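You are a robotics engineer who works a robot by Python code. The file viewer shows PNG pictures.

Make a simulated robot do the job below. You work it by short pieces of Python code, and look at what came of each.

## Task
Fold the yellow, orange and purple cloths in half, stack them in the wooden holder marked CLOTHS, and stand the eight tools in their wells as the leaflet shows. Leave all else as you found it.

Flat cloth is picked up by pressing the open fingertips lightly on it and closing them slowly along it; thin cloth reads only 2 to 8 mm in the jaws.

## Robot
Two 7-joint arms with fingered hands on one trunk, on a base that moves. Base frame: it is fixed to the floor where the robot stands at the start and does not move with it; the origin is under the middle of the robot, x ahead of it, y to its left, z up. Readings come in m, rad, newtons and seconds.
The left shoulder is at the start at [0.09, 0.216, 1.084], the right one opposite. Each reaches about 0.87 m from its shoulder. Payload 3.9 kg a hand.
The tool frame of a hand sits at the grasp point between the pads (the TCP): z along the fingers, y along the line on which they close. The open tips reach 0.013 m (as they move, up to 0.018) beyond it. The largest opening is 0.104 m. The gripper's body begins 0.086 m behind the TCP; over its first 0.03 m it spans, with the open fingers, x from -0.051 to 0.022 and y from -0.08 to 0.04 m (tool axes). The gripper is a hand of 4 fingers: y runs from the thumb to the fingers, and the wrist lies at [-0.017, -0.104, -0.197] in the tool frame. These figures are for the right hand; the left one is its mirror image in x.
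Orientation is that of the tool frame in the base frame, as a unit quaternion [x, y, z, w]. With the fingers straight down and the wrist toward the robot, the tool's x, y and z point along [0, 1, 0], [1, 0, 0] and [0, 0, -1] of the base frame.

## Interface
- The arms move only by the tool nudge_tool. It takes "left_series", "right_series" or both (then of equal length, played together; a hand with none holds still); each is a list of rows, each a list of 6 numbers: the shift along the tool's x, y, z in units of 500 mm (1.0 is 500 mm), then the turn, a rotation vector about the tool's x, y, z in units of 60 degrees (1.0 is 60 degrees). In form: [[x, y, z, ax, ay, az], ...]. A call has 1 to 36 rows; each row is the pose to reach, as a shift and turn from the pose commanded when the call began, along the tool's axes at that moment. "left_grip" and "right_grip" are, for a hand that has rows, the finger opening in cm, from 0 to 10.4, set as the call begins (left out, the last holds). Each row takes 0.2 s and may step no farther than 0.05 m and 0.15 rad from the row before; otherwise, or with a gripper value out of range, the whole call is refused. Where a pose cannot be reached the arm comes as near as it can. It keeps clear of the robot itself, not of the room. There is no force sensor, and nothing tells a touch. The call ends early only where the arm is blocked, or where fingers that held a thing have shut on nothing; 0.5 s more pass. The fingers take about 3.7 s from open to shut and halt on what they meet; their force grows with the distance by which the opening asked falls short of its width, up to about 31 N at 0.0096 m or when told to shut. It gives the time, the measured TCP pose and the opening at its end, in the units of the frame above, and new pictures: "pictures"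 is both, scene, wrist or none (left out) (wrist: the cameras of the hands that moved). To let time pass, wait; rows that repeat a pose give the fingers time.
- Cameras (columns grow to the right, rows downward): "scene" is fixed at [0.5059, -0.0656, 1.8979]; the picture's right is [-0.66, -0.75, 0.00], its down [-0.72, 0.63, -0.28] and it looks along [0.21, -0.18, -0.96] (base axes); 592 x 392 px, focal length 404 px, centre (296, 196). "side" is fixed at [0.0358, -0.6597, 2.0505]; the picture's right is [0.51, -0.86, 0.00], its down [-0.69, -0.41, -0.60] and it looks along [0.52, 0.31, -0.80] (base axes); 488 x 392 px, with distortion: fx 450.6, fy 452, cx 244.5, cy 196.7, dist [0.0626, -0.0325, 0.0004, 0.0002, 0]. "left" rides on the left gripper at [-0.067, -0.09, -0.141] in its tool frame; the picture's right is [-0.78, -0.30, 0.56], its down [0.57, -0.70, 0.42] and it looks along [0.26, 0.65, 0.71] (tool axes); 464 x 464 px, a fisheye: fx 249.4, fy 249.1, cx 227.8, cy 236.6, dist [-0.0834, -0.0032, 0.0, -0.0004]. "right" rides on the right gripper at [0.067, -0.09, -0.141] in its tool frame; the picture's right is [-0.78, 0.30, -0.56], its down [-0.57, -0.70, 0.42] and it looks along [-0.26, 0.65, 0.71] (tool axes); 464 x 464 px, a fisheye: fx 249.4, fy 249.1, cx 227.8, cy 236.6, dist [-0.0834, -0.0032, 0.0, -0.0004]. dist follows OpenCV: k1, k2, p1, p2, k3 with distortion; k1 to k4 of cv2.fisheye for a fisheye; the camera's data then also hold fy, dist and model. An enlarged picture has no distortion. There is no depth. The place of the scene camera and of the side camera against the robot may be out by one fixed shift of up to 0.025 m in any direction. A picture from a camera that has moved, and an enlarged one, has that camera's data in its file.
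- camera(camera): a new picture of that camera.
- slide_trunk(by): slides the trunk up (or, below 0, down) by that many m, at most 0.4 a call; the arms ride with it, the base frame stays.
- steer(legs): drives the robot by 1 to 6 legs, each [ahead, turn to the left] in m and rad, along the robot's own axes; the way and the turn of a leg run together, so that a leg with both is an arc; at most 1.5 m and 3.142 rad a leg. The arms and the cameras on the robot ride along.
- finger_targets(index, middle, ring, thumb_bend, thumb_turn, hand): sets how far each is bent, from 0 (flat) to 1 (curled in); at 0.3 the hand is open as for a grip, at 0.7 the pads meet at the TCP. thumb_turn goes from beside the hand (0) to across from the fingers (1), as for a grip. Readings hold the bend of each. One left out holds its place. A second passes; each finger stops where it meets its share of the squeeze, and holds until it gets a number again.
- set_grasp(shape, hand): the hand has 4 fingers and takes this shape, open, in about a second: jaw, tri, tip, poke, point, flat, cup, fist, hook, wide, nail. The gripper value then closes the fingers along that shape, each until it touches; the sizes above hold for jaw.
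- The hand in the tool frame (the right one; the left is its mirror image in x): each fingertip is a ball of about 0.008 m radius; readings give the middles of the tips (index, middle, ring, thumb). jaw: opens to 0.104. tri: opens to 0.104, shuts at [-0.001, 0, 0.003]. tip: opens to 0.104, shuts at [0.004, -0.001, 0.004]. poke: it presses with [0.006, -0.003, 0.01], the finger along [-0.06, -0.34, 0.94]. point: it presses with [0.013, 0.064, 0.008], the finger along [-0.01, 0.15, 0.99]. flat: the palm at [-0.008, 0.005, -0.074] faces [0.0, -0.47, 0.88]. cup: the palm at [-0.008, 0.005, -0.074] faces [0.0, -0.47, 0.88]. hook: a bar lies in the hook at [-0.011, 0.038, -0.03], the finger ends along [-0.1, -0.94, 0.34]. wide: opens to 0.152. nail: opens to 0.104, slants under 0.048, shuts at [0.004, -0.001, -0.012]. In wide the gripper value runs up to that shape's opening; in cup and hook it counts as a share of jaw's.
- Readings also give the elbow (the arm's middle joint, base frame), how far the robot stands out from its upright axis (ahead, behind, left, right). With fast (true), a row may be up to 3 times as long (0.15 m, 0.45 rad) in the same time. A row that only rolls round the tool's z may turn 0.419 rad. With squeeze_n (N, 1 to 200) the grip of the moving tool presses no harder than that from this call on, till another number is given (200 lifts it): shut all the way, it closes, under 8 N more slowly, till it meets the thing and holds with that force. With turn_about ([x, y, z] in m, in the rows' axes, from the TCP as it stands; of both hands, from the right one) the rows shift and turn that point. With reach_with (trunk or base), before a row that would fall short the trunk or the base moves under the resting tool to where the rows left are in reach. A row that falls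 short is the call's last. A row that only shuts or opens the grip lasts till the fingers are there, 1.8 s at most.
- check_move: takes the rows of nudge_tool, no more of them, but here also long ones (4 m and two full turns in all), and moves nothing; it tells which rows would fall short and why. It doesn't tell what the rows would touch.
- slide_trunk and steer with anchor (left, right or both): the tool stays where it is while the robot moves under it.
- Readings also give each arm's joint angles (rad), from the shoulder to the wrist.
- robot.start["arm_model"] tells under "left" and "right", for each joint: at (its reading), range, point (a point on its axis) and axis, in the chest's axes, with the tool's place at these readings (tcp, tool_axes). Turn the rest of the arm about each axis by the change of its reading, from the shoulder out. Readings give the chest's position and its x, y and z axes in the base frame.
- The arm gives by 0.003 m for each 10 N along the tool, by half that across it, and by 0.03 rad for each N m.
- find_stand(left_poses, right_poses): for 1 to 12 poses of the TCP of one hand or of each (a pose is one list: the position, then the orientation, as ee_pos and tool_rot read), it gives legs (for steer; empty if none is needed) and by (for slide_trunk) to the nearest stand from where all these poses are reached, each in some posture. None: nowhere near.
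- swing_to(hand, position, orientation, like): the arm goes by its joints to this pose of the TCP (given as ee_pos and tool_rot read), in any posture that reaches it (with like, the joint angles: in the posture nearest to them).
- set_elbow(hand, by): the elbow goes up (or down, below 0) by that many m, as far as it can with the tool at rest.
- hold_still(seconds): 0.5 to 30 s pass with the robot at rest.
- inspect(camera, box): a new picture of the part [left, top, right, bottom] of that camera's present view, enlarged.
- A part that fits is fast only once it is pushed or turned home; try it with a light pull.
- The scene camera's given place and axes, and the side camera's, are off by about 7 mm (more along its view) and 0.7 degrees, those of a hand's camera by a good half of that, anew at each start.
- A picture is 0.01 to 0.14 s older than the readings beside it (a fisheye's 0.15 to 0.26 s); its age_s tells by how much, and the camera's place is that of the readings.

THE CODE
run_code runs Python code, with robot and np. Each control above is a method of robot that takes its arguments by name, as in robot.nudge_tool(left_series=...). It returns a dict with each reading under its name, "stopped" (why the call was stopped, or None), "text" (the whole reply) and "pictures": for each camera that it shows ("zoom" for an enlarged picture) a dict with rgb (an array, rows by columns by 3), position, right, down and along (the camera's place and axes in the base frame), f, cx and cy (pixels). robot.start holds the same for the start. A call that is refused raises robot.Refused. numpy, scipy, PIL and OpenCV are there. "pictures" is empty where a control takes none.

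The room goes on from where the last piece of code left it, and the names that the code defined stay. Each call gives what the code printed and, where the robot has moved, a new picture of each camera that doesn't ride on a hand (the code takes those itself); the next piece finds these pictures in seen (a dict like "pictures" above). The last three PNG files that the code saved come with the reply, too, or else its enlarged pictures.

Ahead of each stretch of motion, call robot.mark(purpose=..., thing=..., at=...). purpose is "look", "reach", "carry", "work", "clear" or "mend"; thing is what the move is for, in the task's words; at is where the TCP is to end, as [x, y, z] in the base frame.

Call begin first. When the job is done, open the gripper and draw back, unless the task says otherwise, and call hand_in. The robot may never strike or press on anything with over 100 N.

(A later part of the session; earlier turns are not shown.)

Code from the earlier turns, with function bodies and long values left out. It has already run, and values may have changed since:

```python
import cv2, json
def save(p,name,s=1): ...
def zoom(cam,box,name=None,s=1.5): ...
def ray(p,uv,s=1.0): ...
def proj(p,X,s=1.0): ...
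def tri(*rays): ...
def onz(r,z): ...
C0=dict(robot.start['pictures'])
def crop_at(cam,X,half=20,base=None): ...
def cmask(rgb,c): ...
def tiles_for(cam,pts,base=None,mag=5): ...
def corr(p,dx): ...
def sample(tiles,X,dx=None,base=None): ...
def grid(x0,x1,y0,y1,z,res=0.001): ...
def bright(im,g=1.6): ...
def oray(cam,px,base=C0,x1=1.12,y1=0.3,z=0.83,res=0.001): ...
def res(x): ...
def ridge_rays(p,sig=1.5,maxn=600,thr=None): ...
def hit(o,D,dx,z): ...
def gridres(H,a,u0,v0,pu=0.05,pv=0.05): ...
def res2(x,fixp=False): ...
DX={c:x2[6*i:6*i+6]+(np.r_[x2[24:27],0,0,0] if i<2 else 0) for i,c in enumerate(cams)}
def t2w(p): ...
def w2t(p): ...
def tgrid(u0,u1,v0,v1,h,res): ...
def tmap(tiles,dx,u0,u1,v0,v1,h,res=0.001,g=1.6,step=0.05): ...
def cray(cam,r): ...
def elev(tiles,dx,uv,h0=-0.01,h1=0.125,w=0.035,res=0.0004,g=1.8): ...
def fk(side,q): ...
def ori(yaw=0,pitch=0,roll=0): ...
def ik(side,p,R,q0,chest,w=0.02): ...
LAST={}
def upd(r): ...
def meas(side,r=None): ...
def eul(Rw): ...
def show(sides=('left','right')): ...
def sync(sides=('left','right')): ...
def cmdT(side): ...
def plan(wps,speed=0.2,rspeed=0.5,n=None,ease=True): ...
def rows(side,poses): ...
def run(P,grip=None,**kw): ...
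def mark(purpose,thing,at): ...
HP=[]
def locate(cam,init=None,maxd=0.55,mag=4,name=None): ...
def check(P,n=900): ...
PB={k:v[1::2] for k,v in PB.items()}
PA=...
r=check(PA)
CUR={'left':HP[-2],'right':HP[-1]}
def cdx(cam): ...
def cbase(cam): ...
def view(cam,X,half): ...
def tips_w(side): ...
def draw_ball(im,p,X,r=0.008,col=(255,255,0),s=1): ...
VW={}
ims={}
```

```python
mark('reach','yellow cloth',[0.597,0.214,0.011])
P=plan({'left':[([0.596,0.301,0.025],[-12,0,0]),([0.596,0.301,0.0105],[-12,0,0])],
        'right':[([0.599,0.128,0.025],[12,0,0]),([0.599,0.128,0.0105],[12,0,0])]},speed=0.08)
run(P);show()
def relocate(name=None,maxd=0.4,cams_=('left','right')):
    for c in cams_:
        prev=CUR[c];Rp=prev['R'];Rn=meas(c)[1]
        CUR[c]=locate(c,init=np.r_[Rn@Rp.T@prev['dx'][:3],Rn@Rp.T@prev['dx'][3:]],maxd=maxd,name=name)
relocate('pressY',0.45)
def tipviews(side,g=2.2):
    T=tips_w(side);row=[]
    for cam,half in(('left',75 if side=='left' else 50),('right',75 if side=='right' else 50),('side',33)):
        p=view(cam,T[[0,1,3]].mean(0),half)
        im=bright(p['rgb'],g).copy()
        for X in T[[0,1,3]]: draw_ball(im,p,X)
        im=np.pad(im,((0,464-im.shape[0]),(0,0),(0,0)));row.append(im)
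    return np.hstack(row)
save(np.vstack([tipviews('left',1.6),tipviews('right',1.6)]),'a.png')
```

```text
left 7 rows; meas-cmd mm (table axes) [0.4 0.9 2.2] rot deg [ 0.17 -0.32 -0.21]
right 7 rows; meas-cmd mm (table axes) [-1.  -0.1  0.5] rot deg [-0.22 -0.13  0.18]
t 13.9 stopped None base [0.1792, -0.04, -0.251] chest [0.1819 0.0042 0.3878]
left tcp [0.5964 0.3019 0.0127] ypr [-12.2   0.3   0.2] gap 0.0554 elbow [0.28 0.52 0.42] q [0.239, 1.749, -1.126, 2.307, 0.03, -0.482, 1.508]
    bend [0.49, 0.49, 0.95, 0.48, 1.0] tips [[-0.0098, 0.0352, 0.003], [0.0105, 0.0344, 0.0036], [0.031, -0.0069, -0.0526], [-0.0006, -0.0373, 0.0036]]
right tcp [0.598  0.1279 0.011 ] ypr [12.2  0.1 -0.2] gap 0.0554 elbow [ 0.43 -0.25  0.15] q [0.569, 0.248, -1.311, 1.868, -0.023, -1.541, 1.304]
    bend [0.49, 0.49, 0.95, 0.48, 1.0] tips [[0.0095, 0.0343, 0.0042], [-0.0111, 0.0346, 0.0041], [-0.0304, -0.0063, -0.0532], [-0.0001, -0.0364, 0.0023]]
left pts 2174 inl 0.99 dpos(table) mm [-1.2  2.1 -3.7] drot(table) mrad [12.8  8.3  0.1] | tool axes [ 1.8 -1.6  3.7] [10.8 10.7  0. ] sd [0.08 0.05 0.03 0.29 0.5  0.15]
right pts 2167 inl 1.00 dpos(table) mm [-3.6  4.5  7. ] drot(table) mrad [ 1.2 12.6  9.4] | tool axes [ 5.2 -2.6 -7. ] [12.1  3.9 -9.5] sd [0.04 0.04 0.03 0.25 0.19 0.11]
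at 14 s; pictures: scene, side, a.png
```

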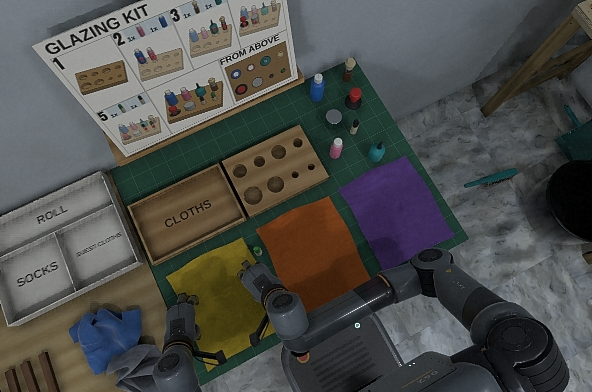

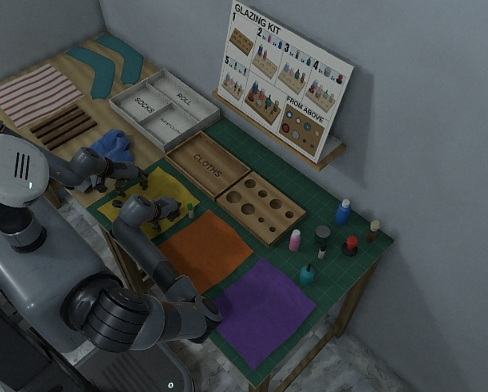

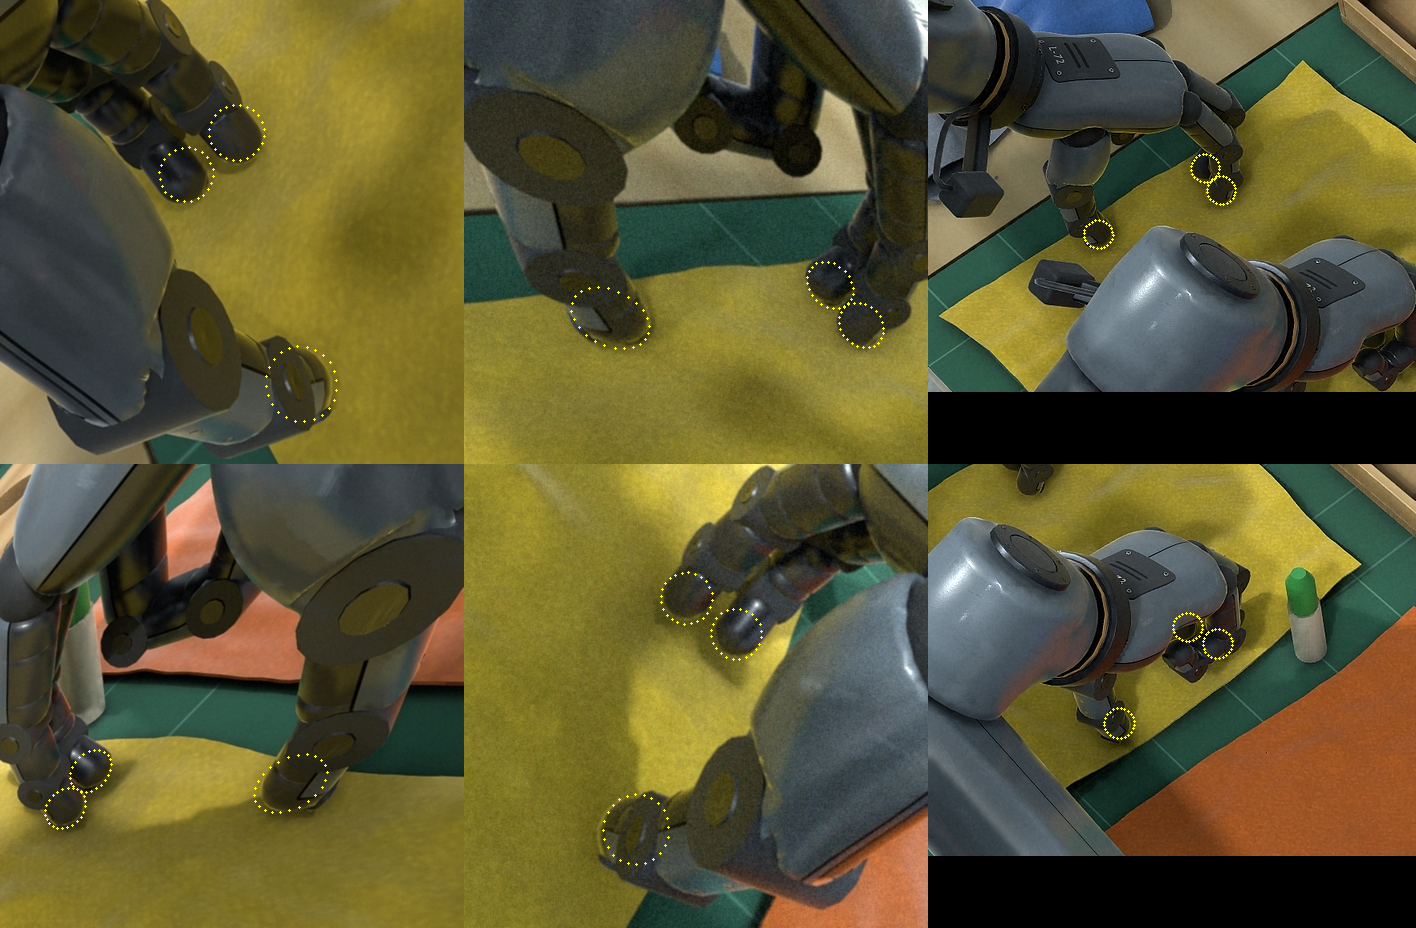

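```python
mark('work','yellow cloth',[0.597,0.214,0.008])
P=plan({'left':[([0.596,0.301,0.0075],[-12,0,0])],'right':[([0.599,0.128,0.0085],[12,0,0])]},n=1)
run(P);show();relocate('pressY2',0.45)
```

```text
left 1 rows; meas-cmd mm (table axes) [0.3 0.9 5. ] rot deg [ 0.09 -0.4  -0.05]
right 1 rows; meas-cmd mm (table axes) [-0.8  0.1  2. ] rot deg [-0.12 -0.19  0.18]
t 14.3 stopped None base [0.1792, -0.04, -0.251] chest [0.1813 0.0037 0.3879]
left tcp [0.5963 0.3019 0.0125] ypr [-12.    0.4   0.2] gap 0.0551 elbow [0.28 0.52 0.42] q [0.236, 1.745, -1.124, 2.304, 0.024, -0.48, 1.511]
    bend [0.49, 0.49, 0.95, 0.48, 1.0] tips [[-0.0098, 0.0352, 0.003], [0.0105, 0.0344, 0.0036], [0.031, -0.0069, -0.0526], [0.0002, -0.0359, 0.0029]]
right tcp [0.5982 0.1281 0.0105] ypr [12.2  0.2 -0.2] gap 0.0556 elbow [ 0.43 -0.24  0.15] q [0.569, 0.246, -1.311, 1.862, -0.024, -1.538, 1.304]
    bend [0.49, 0.49, 0.95, 0.48, 1.0] tips [[0.0095, 0.0343, 0.0042], [-0.0111, 0.0346, 0.0041], [-0.0304, -0.0063, -0.0532], [0.0008, -0.0372, 0.0031]]
left pts 2134 inl 0.99 dpos(table) mm [-1.1  2.4 -3.5] drot(table) mrad [12.   8.7 -0.3] | tool axes [ 2.1 -1.6  3.5] [11.   9.9  0.4] sd [0.08 0.04 0.04 0.26 0.48 0.14]
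right pts 2228 inl 1.00 dpos(table) mm [-4.6  3.2  7.3] drot(table) mrad [ 1.8 13.3 10.1] | tool axes [ 4.1 -3.8 -7.3] [ 12.6   4.6 -10.1] sd [0.04 0.04 0.03 0.24 0.19 0.11]
at 14 s; pictures: scene, side, 328_zoom.png, 329_zoom.png, 330_zoom.png
```

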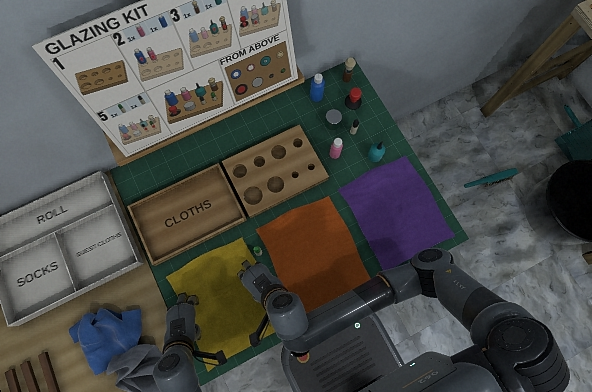

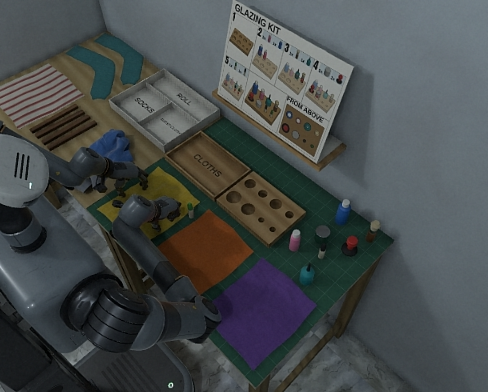

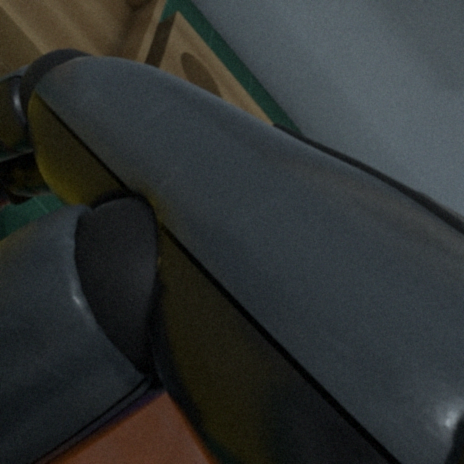

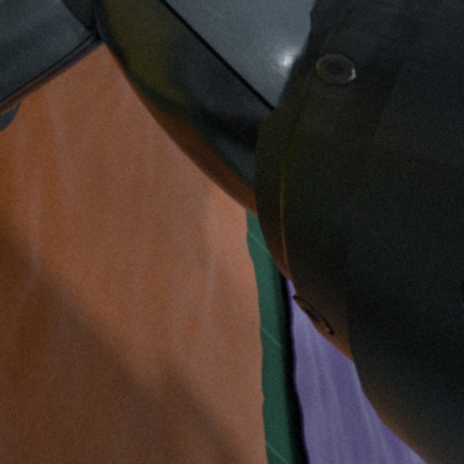

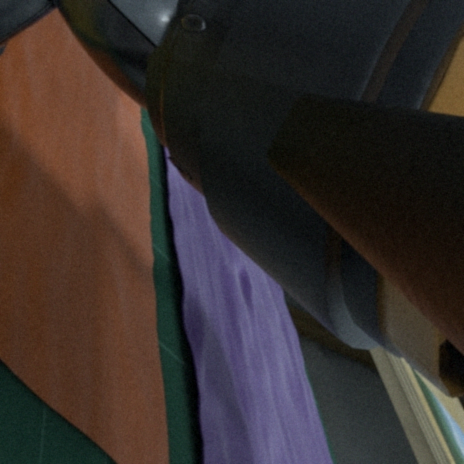

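```python
mark('work','yellow cloth',[0.597,0.214,0.009])
P=plan({'left':[([0.596,0.301,0.0095],[-12,0,0])],'right':[([0.599,0.128,0.0085],[12,0,0])]},n=1)
P={k:v*11 for k,v in P.items()}
run(P,grip=0);show()
def quick(g=1.6,s=2):
    L=robot.camera(camera='left')['pictures']['left'];R=robot.camera(camera='right')['pictures']['right']
    save(np.hstack([bright(L['rgb'],g),bright(R['rgb'],g)]),'a.png',s*0.8)
    return L,R
quick()
save(np.vstack([tipviews('left',1.6),tipviews('right',1.6)]),'b.png')
```

```text
left 11 rows; meas-cmd mm (table axes) [-1.3  0.   3.6] rot deg [ 0.08 -0.08 -0.05]
right 11 rows; meas-cmd mm (table axes) [-1.9  0.4  1.7] rot deg [-0.16 -0.04  0.34]
t 17.0 stopped None base [0.1792, -0.04, -0.251] chest [0.1811 0.0037 0.3877]
left tcp [0.5947 0.301  0.0131] ypr [-12.    0.1   0.1] gap 0.0229 elbow [0.28 0.52 0.42] q [0.241, 1.751, -1.127, 2.311, 0.044, -0.483, 1.497]
    bend [0.52, 0.66, 0.95, 0.64, 1.0] tips [[-0.0097, 0.0323, 0.0042], [0.0108, 0.0147, 0.0044], [0.031, -0.0069, -0.0526], [-0.0001, -0.0183, 0.0028]]
right tcp [0.5971 0.1284 0.0102] ypr [12.3  0.  -0.2] gap 0.0044 elbow [ 0.43 -0.24  0.15] q [0.569, 0.246, -1.311, 1.864, -0.023, -1.538, 1.304]
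    bend [0.71, 0.71, 0.97, 0.66, 1.0] tips [[0.007, -0.0001, 0.0027], [-0.0119, 0.0076, 0.0002], [-0.0301, -0.0073, -0.0563], [-0.0014, -0.0046, 0.0005]]
at 18 s; pictures: scene, side, a.png, b.png
```

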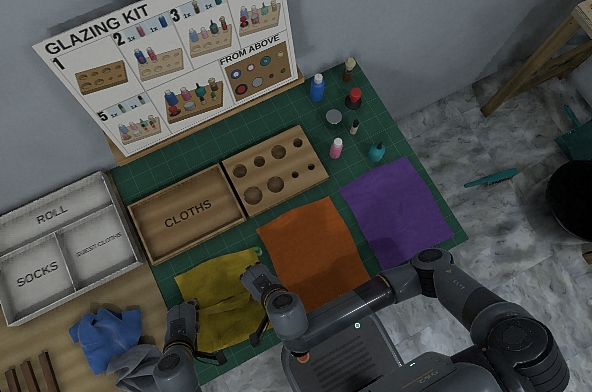

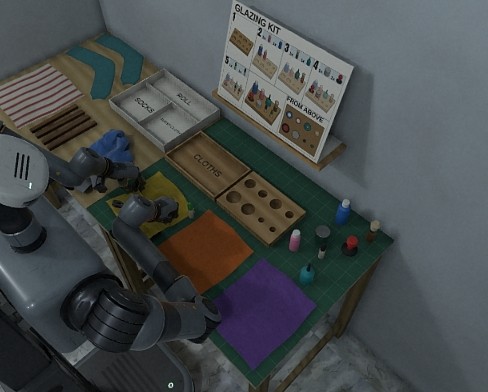

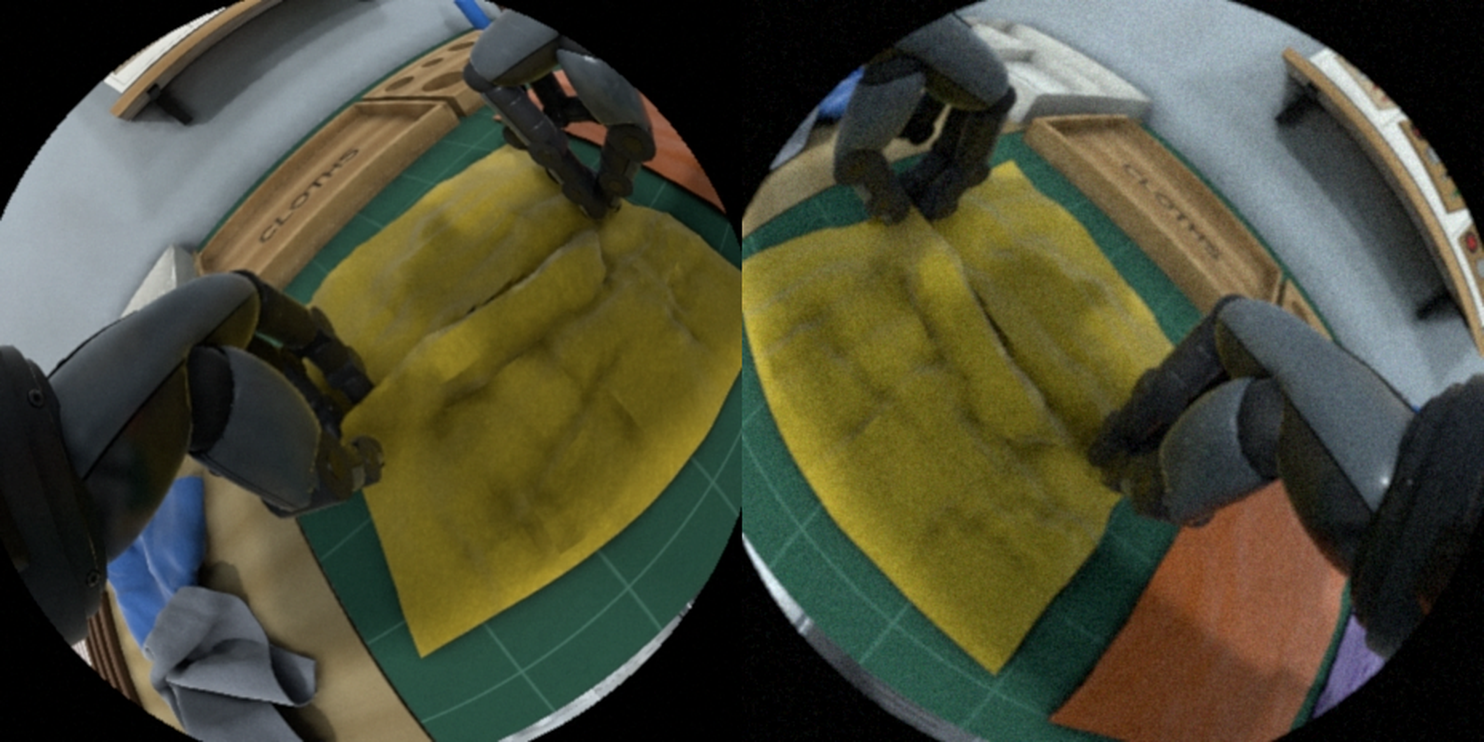

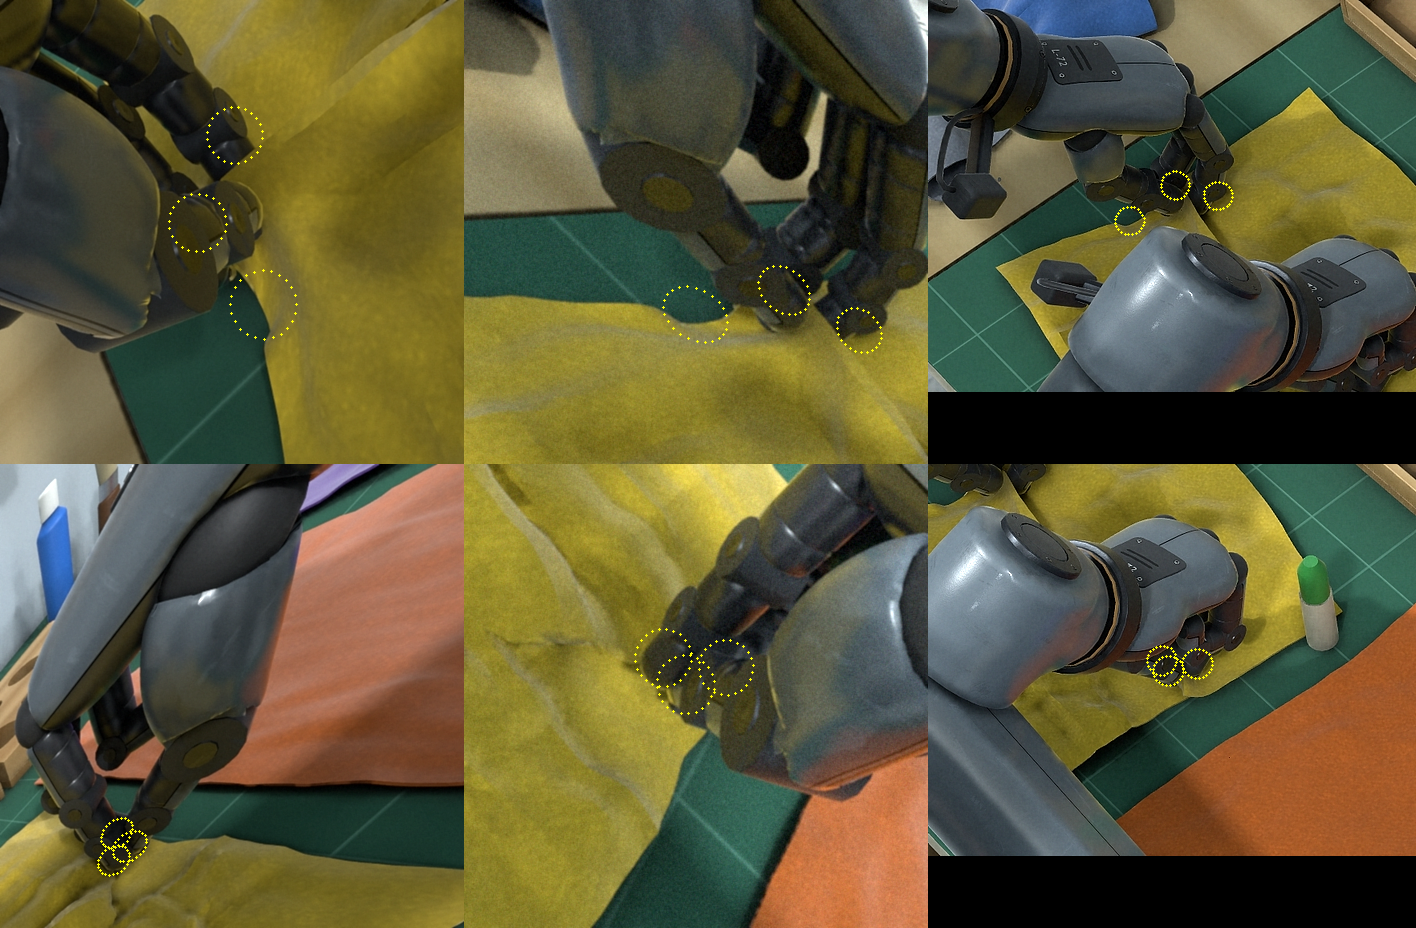

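```python
r=robot.camera(camera='left');print({k:v for k,v in r.items() if k!='pictures'})
def closeups(side,g=1.8,h=(40,30,33)):
    p,R=meas(side);X=p+R@np.array([0,0,0.003]);row=[]
    other='left' if side=='right' else 'right'
    for cam,half in((side,h[0]+15),(other,h[1]),('side',h[2])):
        q=view(cam,X,half);im=bright(q['rgb'],g)
        row.append(np.pad(im,((0,464-im.shape[0]),(0,0),(0,0))))
    return np.hstack(row)
save(np.vstack([closeups('left'),closeups('right')]),'a.png')
def topmap(u0,u1,v0,v1,h=0.004,res=0.0006,cam='scene',mag=4,g=1.6):
    pts=tgrid(u0,u1,v0,v1,h,0.01).reshape(-1,3)
    tl=tiles_for(cam,pts,corr(C0[cam],DX[cam]),mag)
    return tmap(tl,DX[cam],u0,u1,v0,v1,h,res,g),tl
im,_=topmap(0.44,0.78,0.03,0.37);im2,_=topmap(0.44,0.78,0.03,0.37,cam='side')
save(np.hstack([im,im2]),'b.png')
quick();import shutil;shutil.copy('a.png','c.png')
save(np.vstack([closeups('left'),closeups('right')]),'a.png')
```

```text
{'stopped': None, 'text': 'taken', 'taken': ''}
at 18 s; pictures: b.png, c.png, a.png
```

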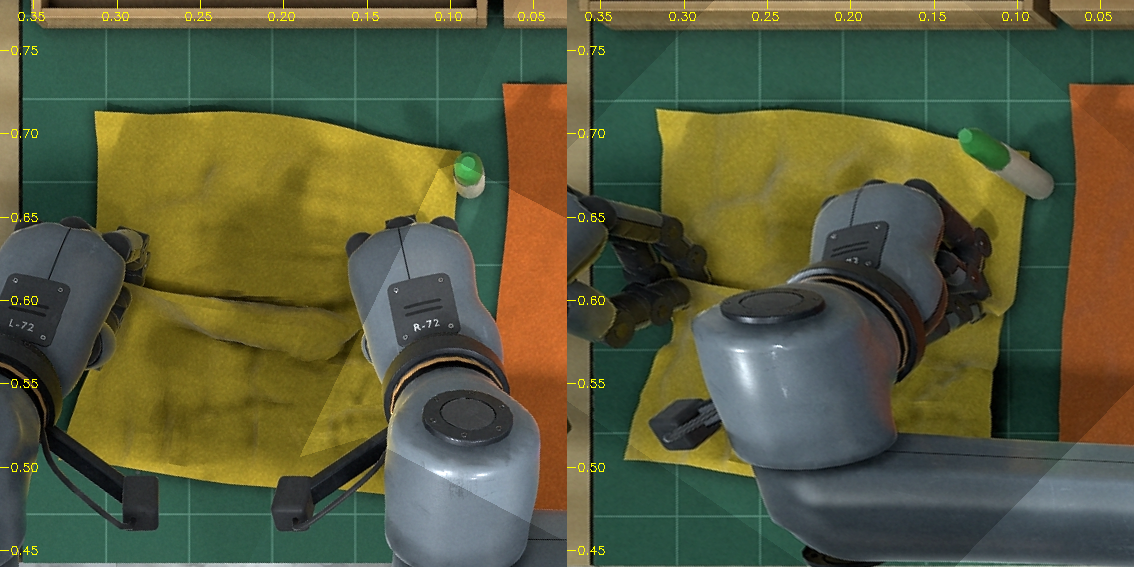

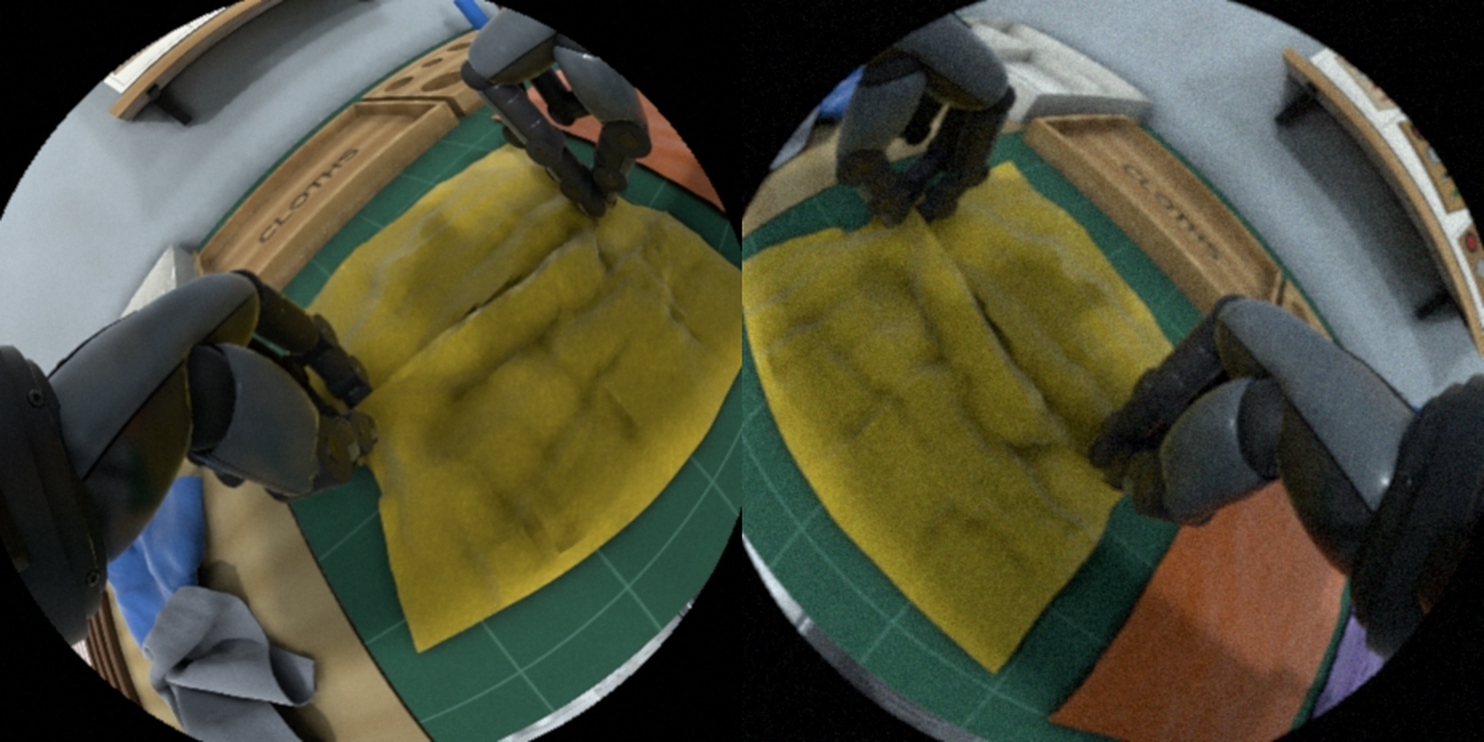

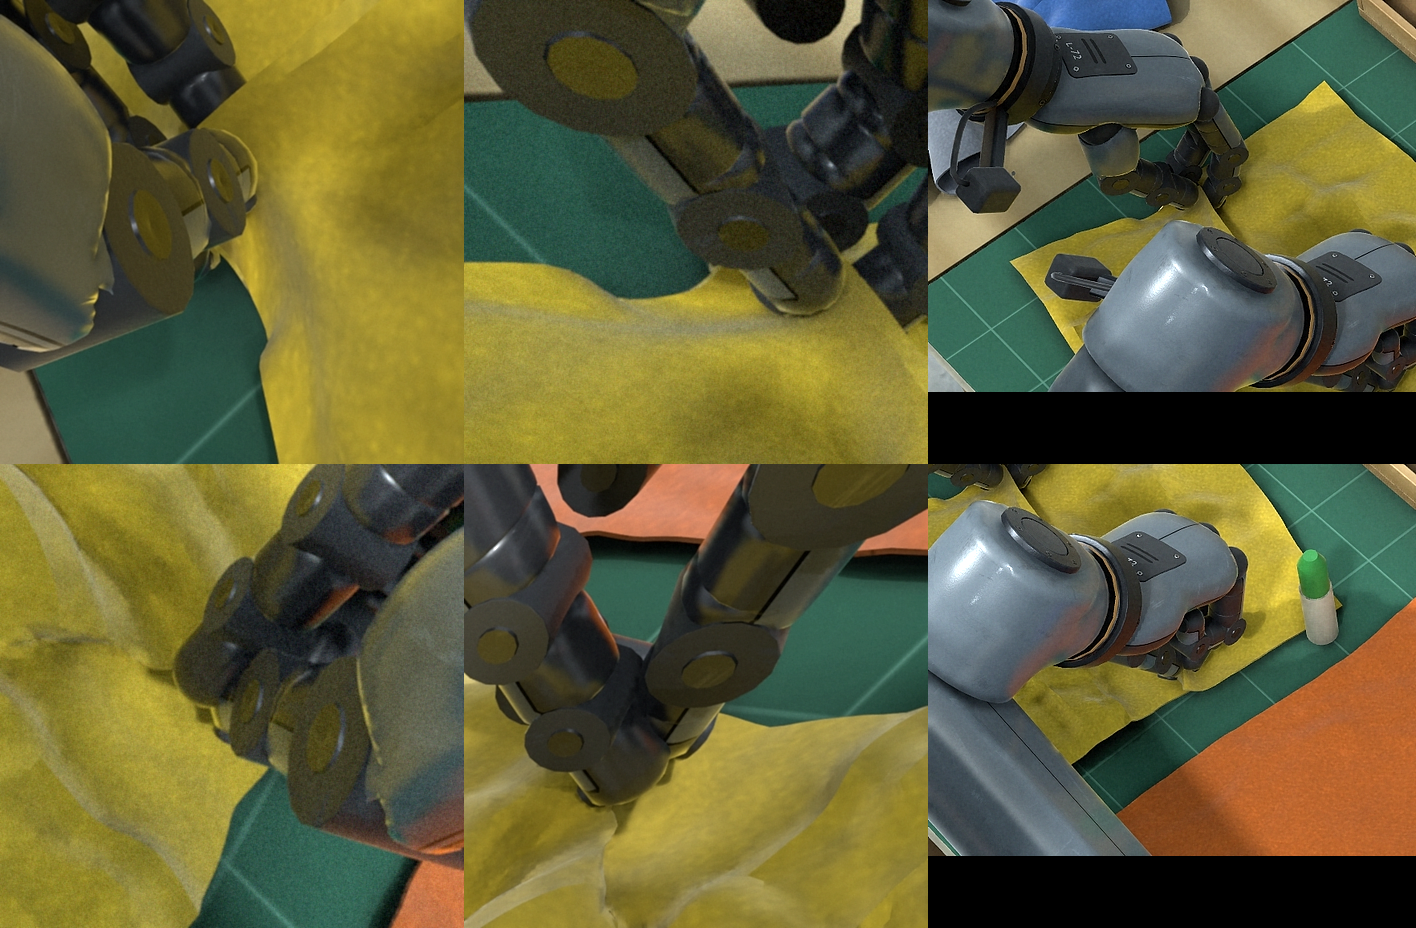

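```python
mark('work','yellow cloth',[0.598,0.222,0.05])
P=plan({'left':[([0.596,0.303,0.02],[-12,0,0]),([0.597,0.310,0.05],[-12,0,0])],'right':[([0.599,0.130,0.02],[12,0,0]),([0.599,0.137,0.05],[12,0,0])]},speed=0.04)
run(P);show()
quick()
save(np.vstack([closeups('left'),closeups('right')]),'b.png')
```

```text
left 7 rows; meas-cmd mm (table axes) [0.1 0.2 1.1] rot deg [ 0.08 -0.08 -0.21]
right 7 rows; meas-cmd mm (table axes) [-0.3  0.9  1.1] rot deg [-0.16 -0.04  0.18]
t 20.3 stopped None base [0.1792, -0.04, -0.251] chest [0.1827 0.0045 0.388 ]
left tcp [0.5971 0.3102 0.0511] ypr [-12.2   0.1   0.1] gap 0.0044 elbow [0.27 0.51 0.46] q [0.269, 1.897, -1.093, 2.389, 0.136, -0.429, 1.496]
    bend [0.61, 0.75, 1.0, 0.79, 1.0] tips [[-0.0087, 0.0208, 0.0024], [0.0101, -0.0065, -0.0021], [0.0302, -0.004, -0.0639], [-0.0039, 0.0068, -0.0028]]
right tcp [0.5987 0.1379 0.0511] ypr [12.2  0.  -0.2] gap 0.0 elbow [ 0.44 -0.23  0.16] q [0.618, 0.206, -1.267, 1.913, 0.021, -1.639, 1.276]
    bend [0.72, 0.71, 1.0, 0.73, 1.0] tips [[0.006, -0.0028, 0.0021], [-0.0113, 0.0081, 0.0012], [-0.0301, -0.0055, -0.0635], [-0.0043, 0.0005, -0.0013]]
at 20 s; pictures: scene, side, a.png, b.png
```

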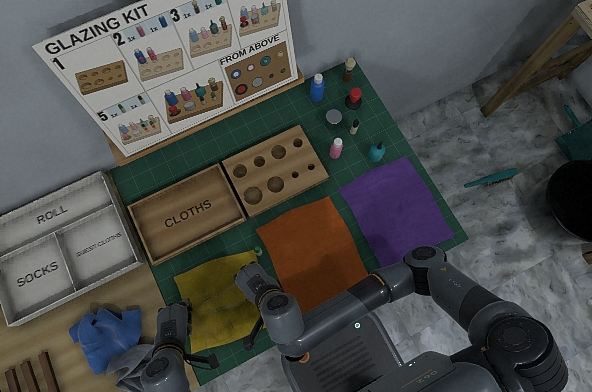

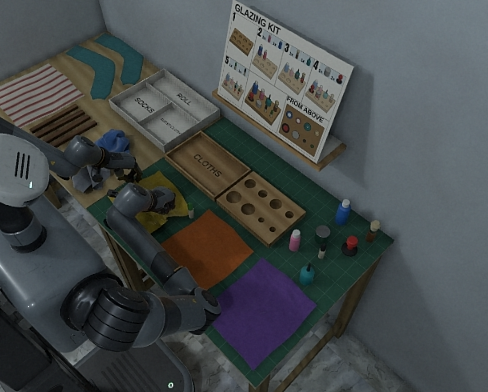

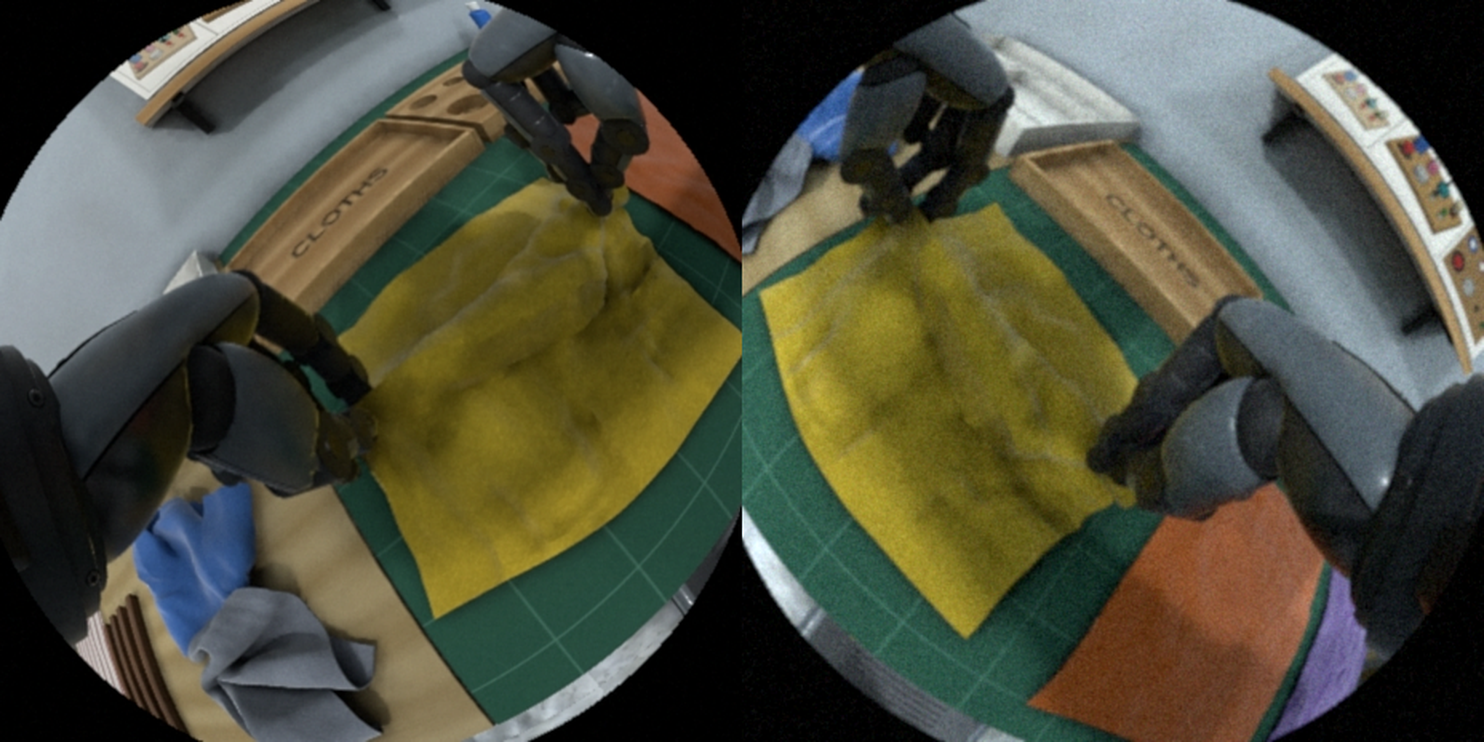

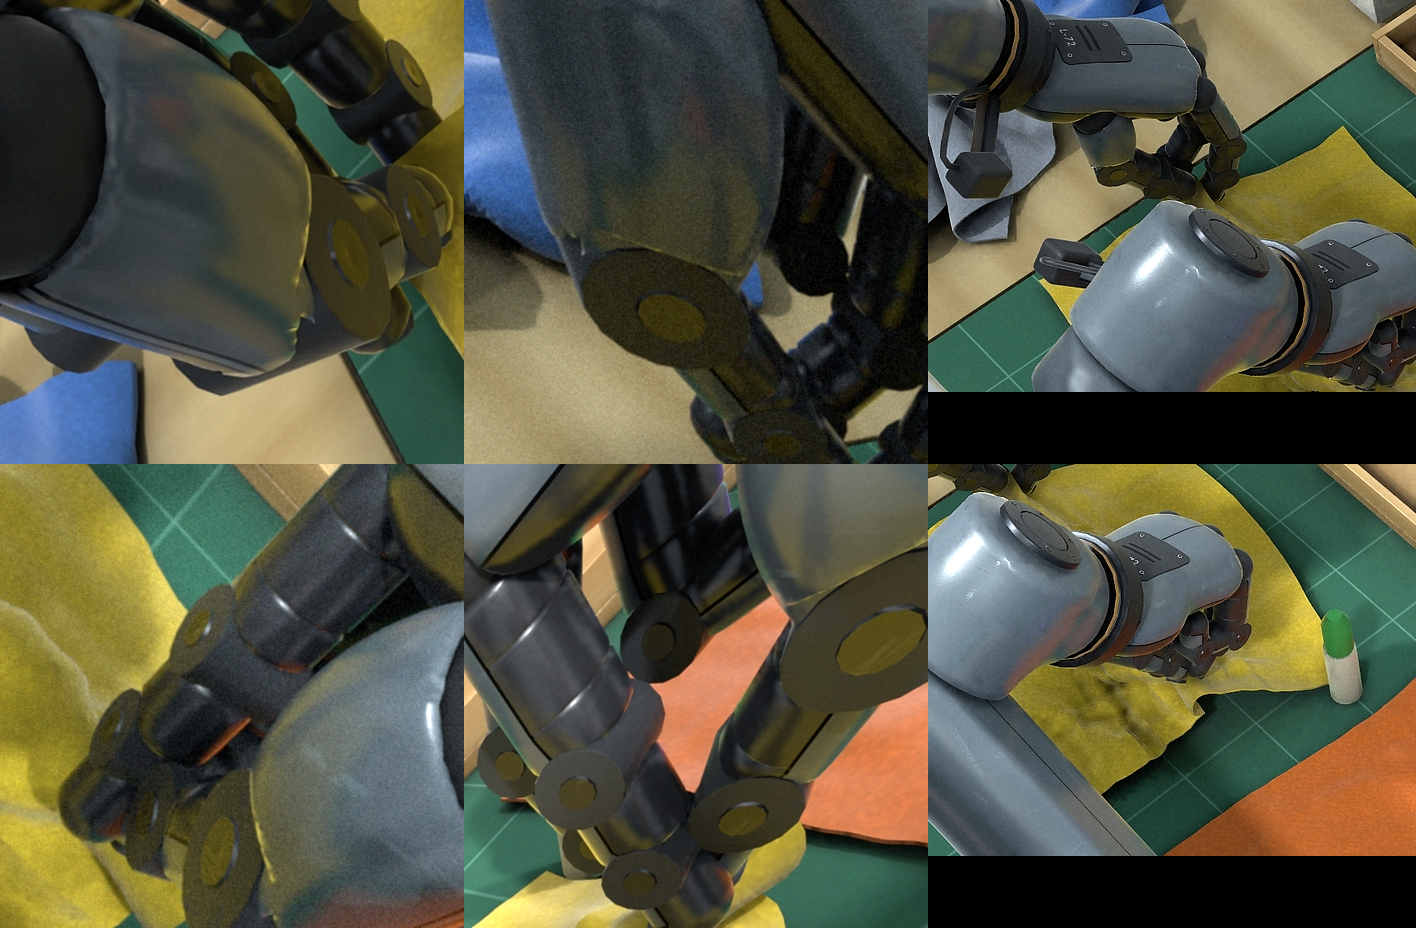

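```python
mark('work','yellow cloth',[0.66,0.223,0.175])
P=plan({'left':[([0.603,0.311,0.11],[-12,0,0]),([0.66,0.311,0.175],[-12,5,0])],'right':[([0.605,0.137,0.11],[12,0,0]),([0.662,0.137,0.175],[12,5,0])]},speed=0.1)
r=check(P)
if 'every row is in reach' in r['text']:
    run(P);show()
    quick()
    q=zoom('side',[110,140,230,250]);save(bright(q['rgb']),'b.png',2)
```

```text
check(10 rows): every row is in reach
left 10 rows; meas-cmd mm (table axes) [-0.1  0.7  0.9] rot deg [0.01 0.   0.17]
right 10 rows; meas-cmd mm (table axes) [-0.   1.   0.1] rot deg [ 0.05 -0.1   0.26]
t 22.7 stopped None base [0.1792, -0.04, -0.251] chest [0.1828 0.0045 0.3879]
left tcp [0.6599 0.3117 0.1759] ypr [-11.8   5.    0. ] gap 0.0044 elbow [0.26 0.48 0.53] q [0.223, 2.142, -0.653, 2.445, 0.744, -0.358, 1.244]
    bend [0.61, 0.75, 1.0, 0.79, 1.0] tips [[-0.0087, 0.0208, 0.0024], [0.0101, -0.0065, -0.0021], [0.0302, -0.004, -0.0639], [-0.0039, 0.0068, -0.0028]]
right tcp [0.662  0.138  0.1751] ypr [12.3  5.1  0. ] gap 0.0 elbow [ 0.5  -0.22  0.22] q [0.902, 0.237, -1.093, 1.963, 0.246, -1.742, 1.244]
    bend [0.72, 0.71, 1.0, 0.73, 1.0] tips [[0.006, -0.0028, 0.0021], [-0.0113, 0.0081, 0.0012], [-0.0301, -0.0055, -0.0635], [-0.0043, 0.0005, -0.0013]]
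at 24 s; pictures: scene, side, a.png, b.png
```

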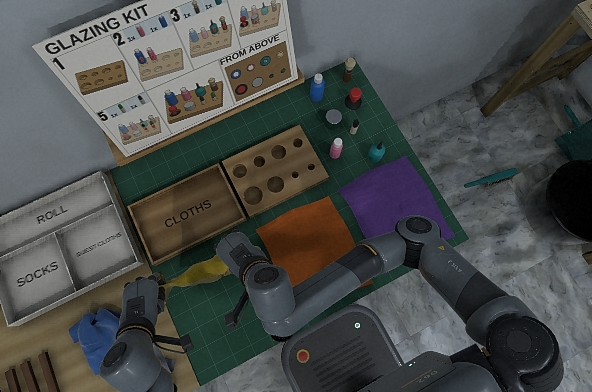

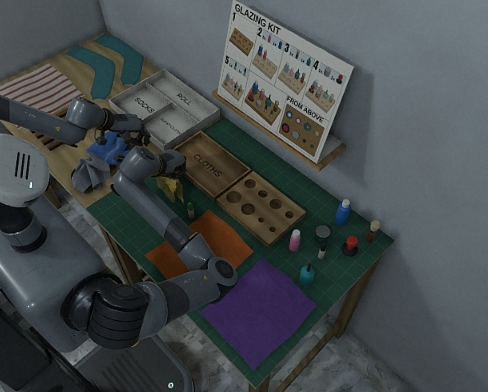

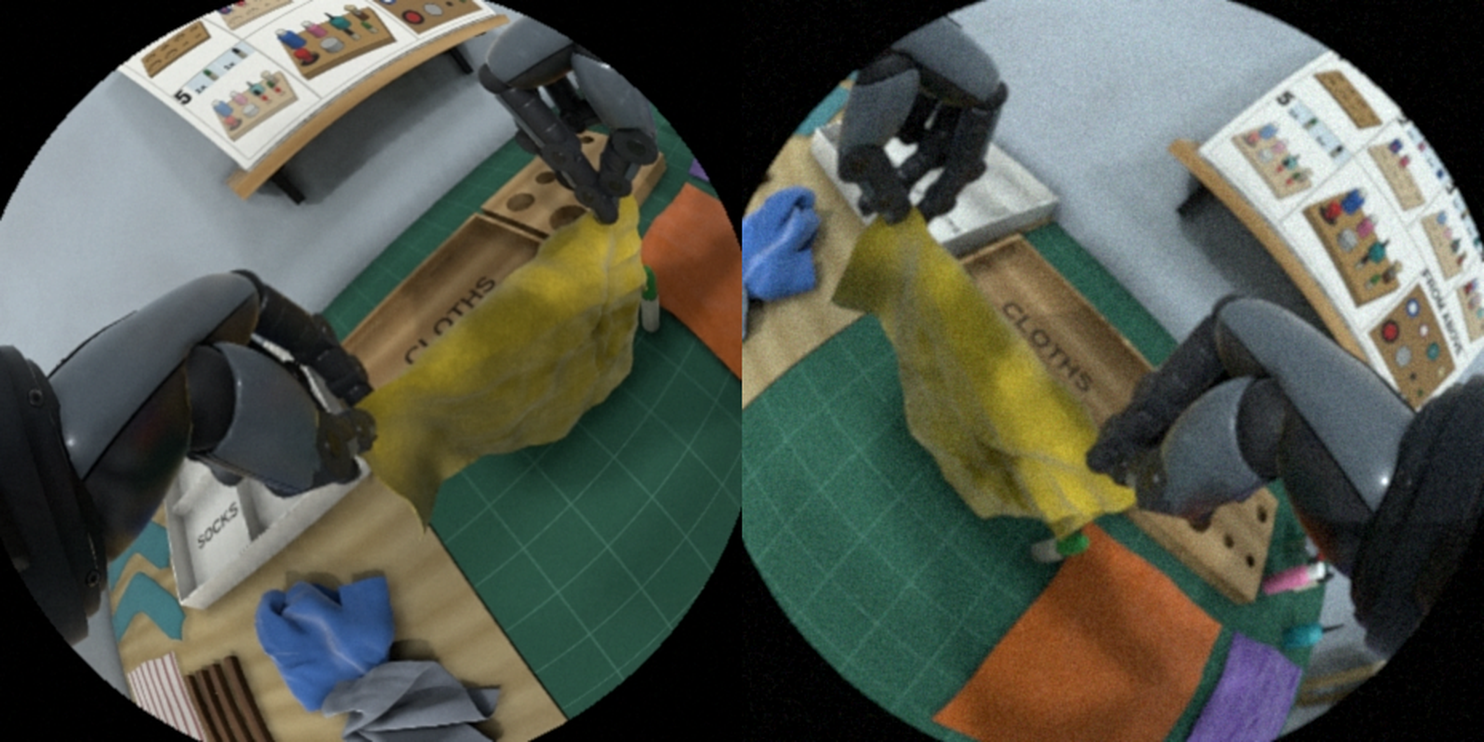

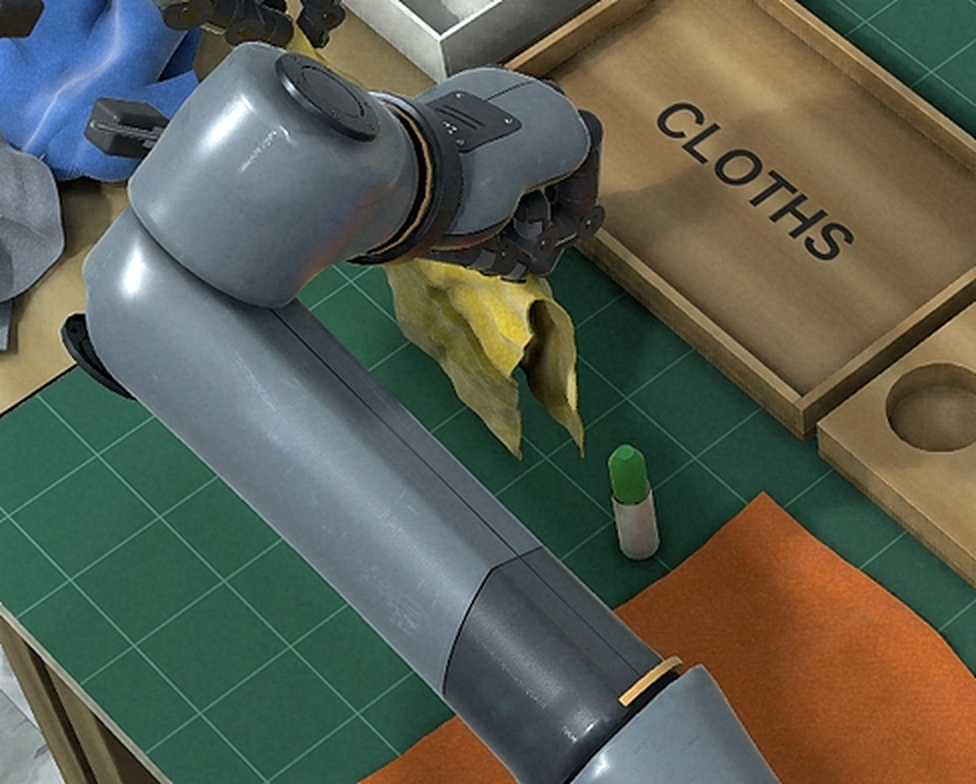

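```python
relocate('hangY',0.5)
Xc=t2w([0.66,0.22,0.09])
vl=view('left',Xc,115);vr=view('right',Xc,115);vs=view('side',t2w([0.66,0.16,0.09]),33);vc=view('scene',Xc,45)
save(np.hstack([bright(vl['rgb']),bright(vr['rgb'])]),'a.png',1.6)
save(bright(vs['rgb']),'b.png',2);save(bright(vc['rgb']),'c.png',2)
```

```text
left pts 2629 inl 1.00 dpos(table) mm [ 0.2  2.2 -2.8] drot(table) mrad [11.4  4.2  3.3] | tool axes [ 2.2 -0.5  2.8] [ 6.4 10.5 -2.4] sd [0.16 0.06 0.05 0.18 0.5  0.09]
right pts 3044 inl 0.99 dpos(table) mm [-4.4  2.9  5.2] drot(table) mrad [ 0.  11.6 10.2] | tool axes [ 3.8 -3.2 -5.5] [11.3  3.4 -9.9] sd [0.11 0.06 0.04 0.16 0.35 0.07]
at 24 s; pictures: a.png, b.png, c.png
```

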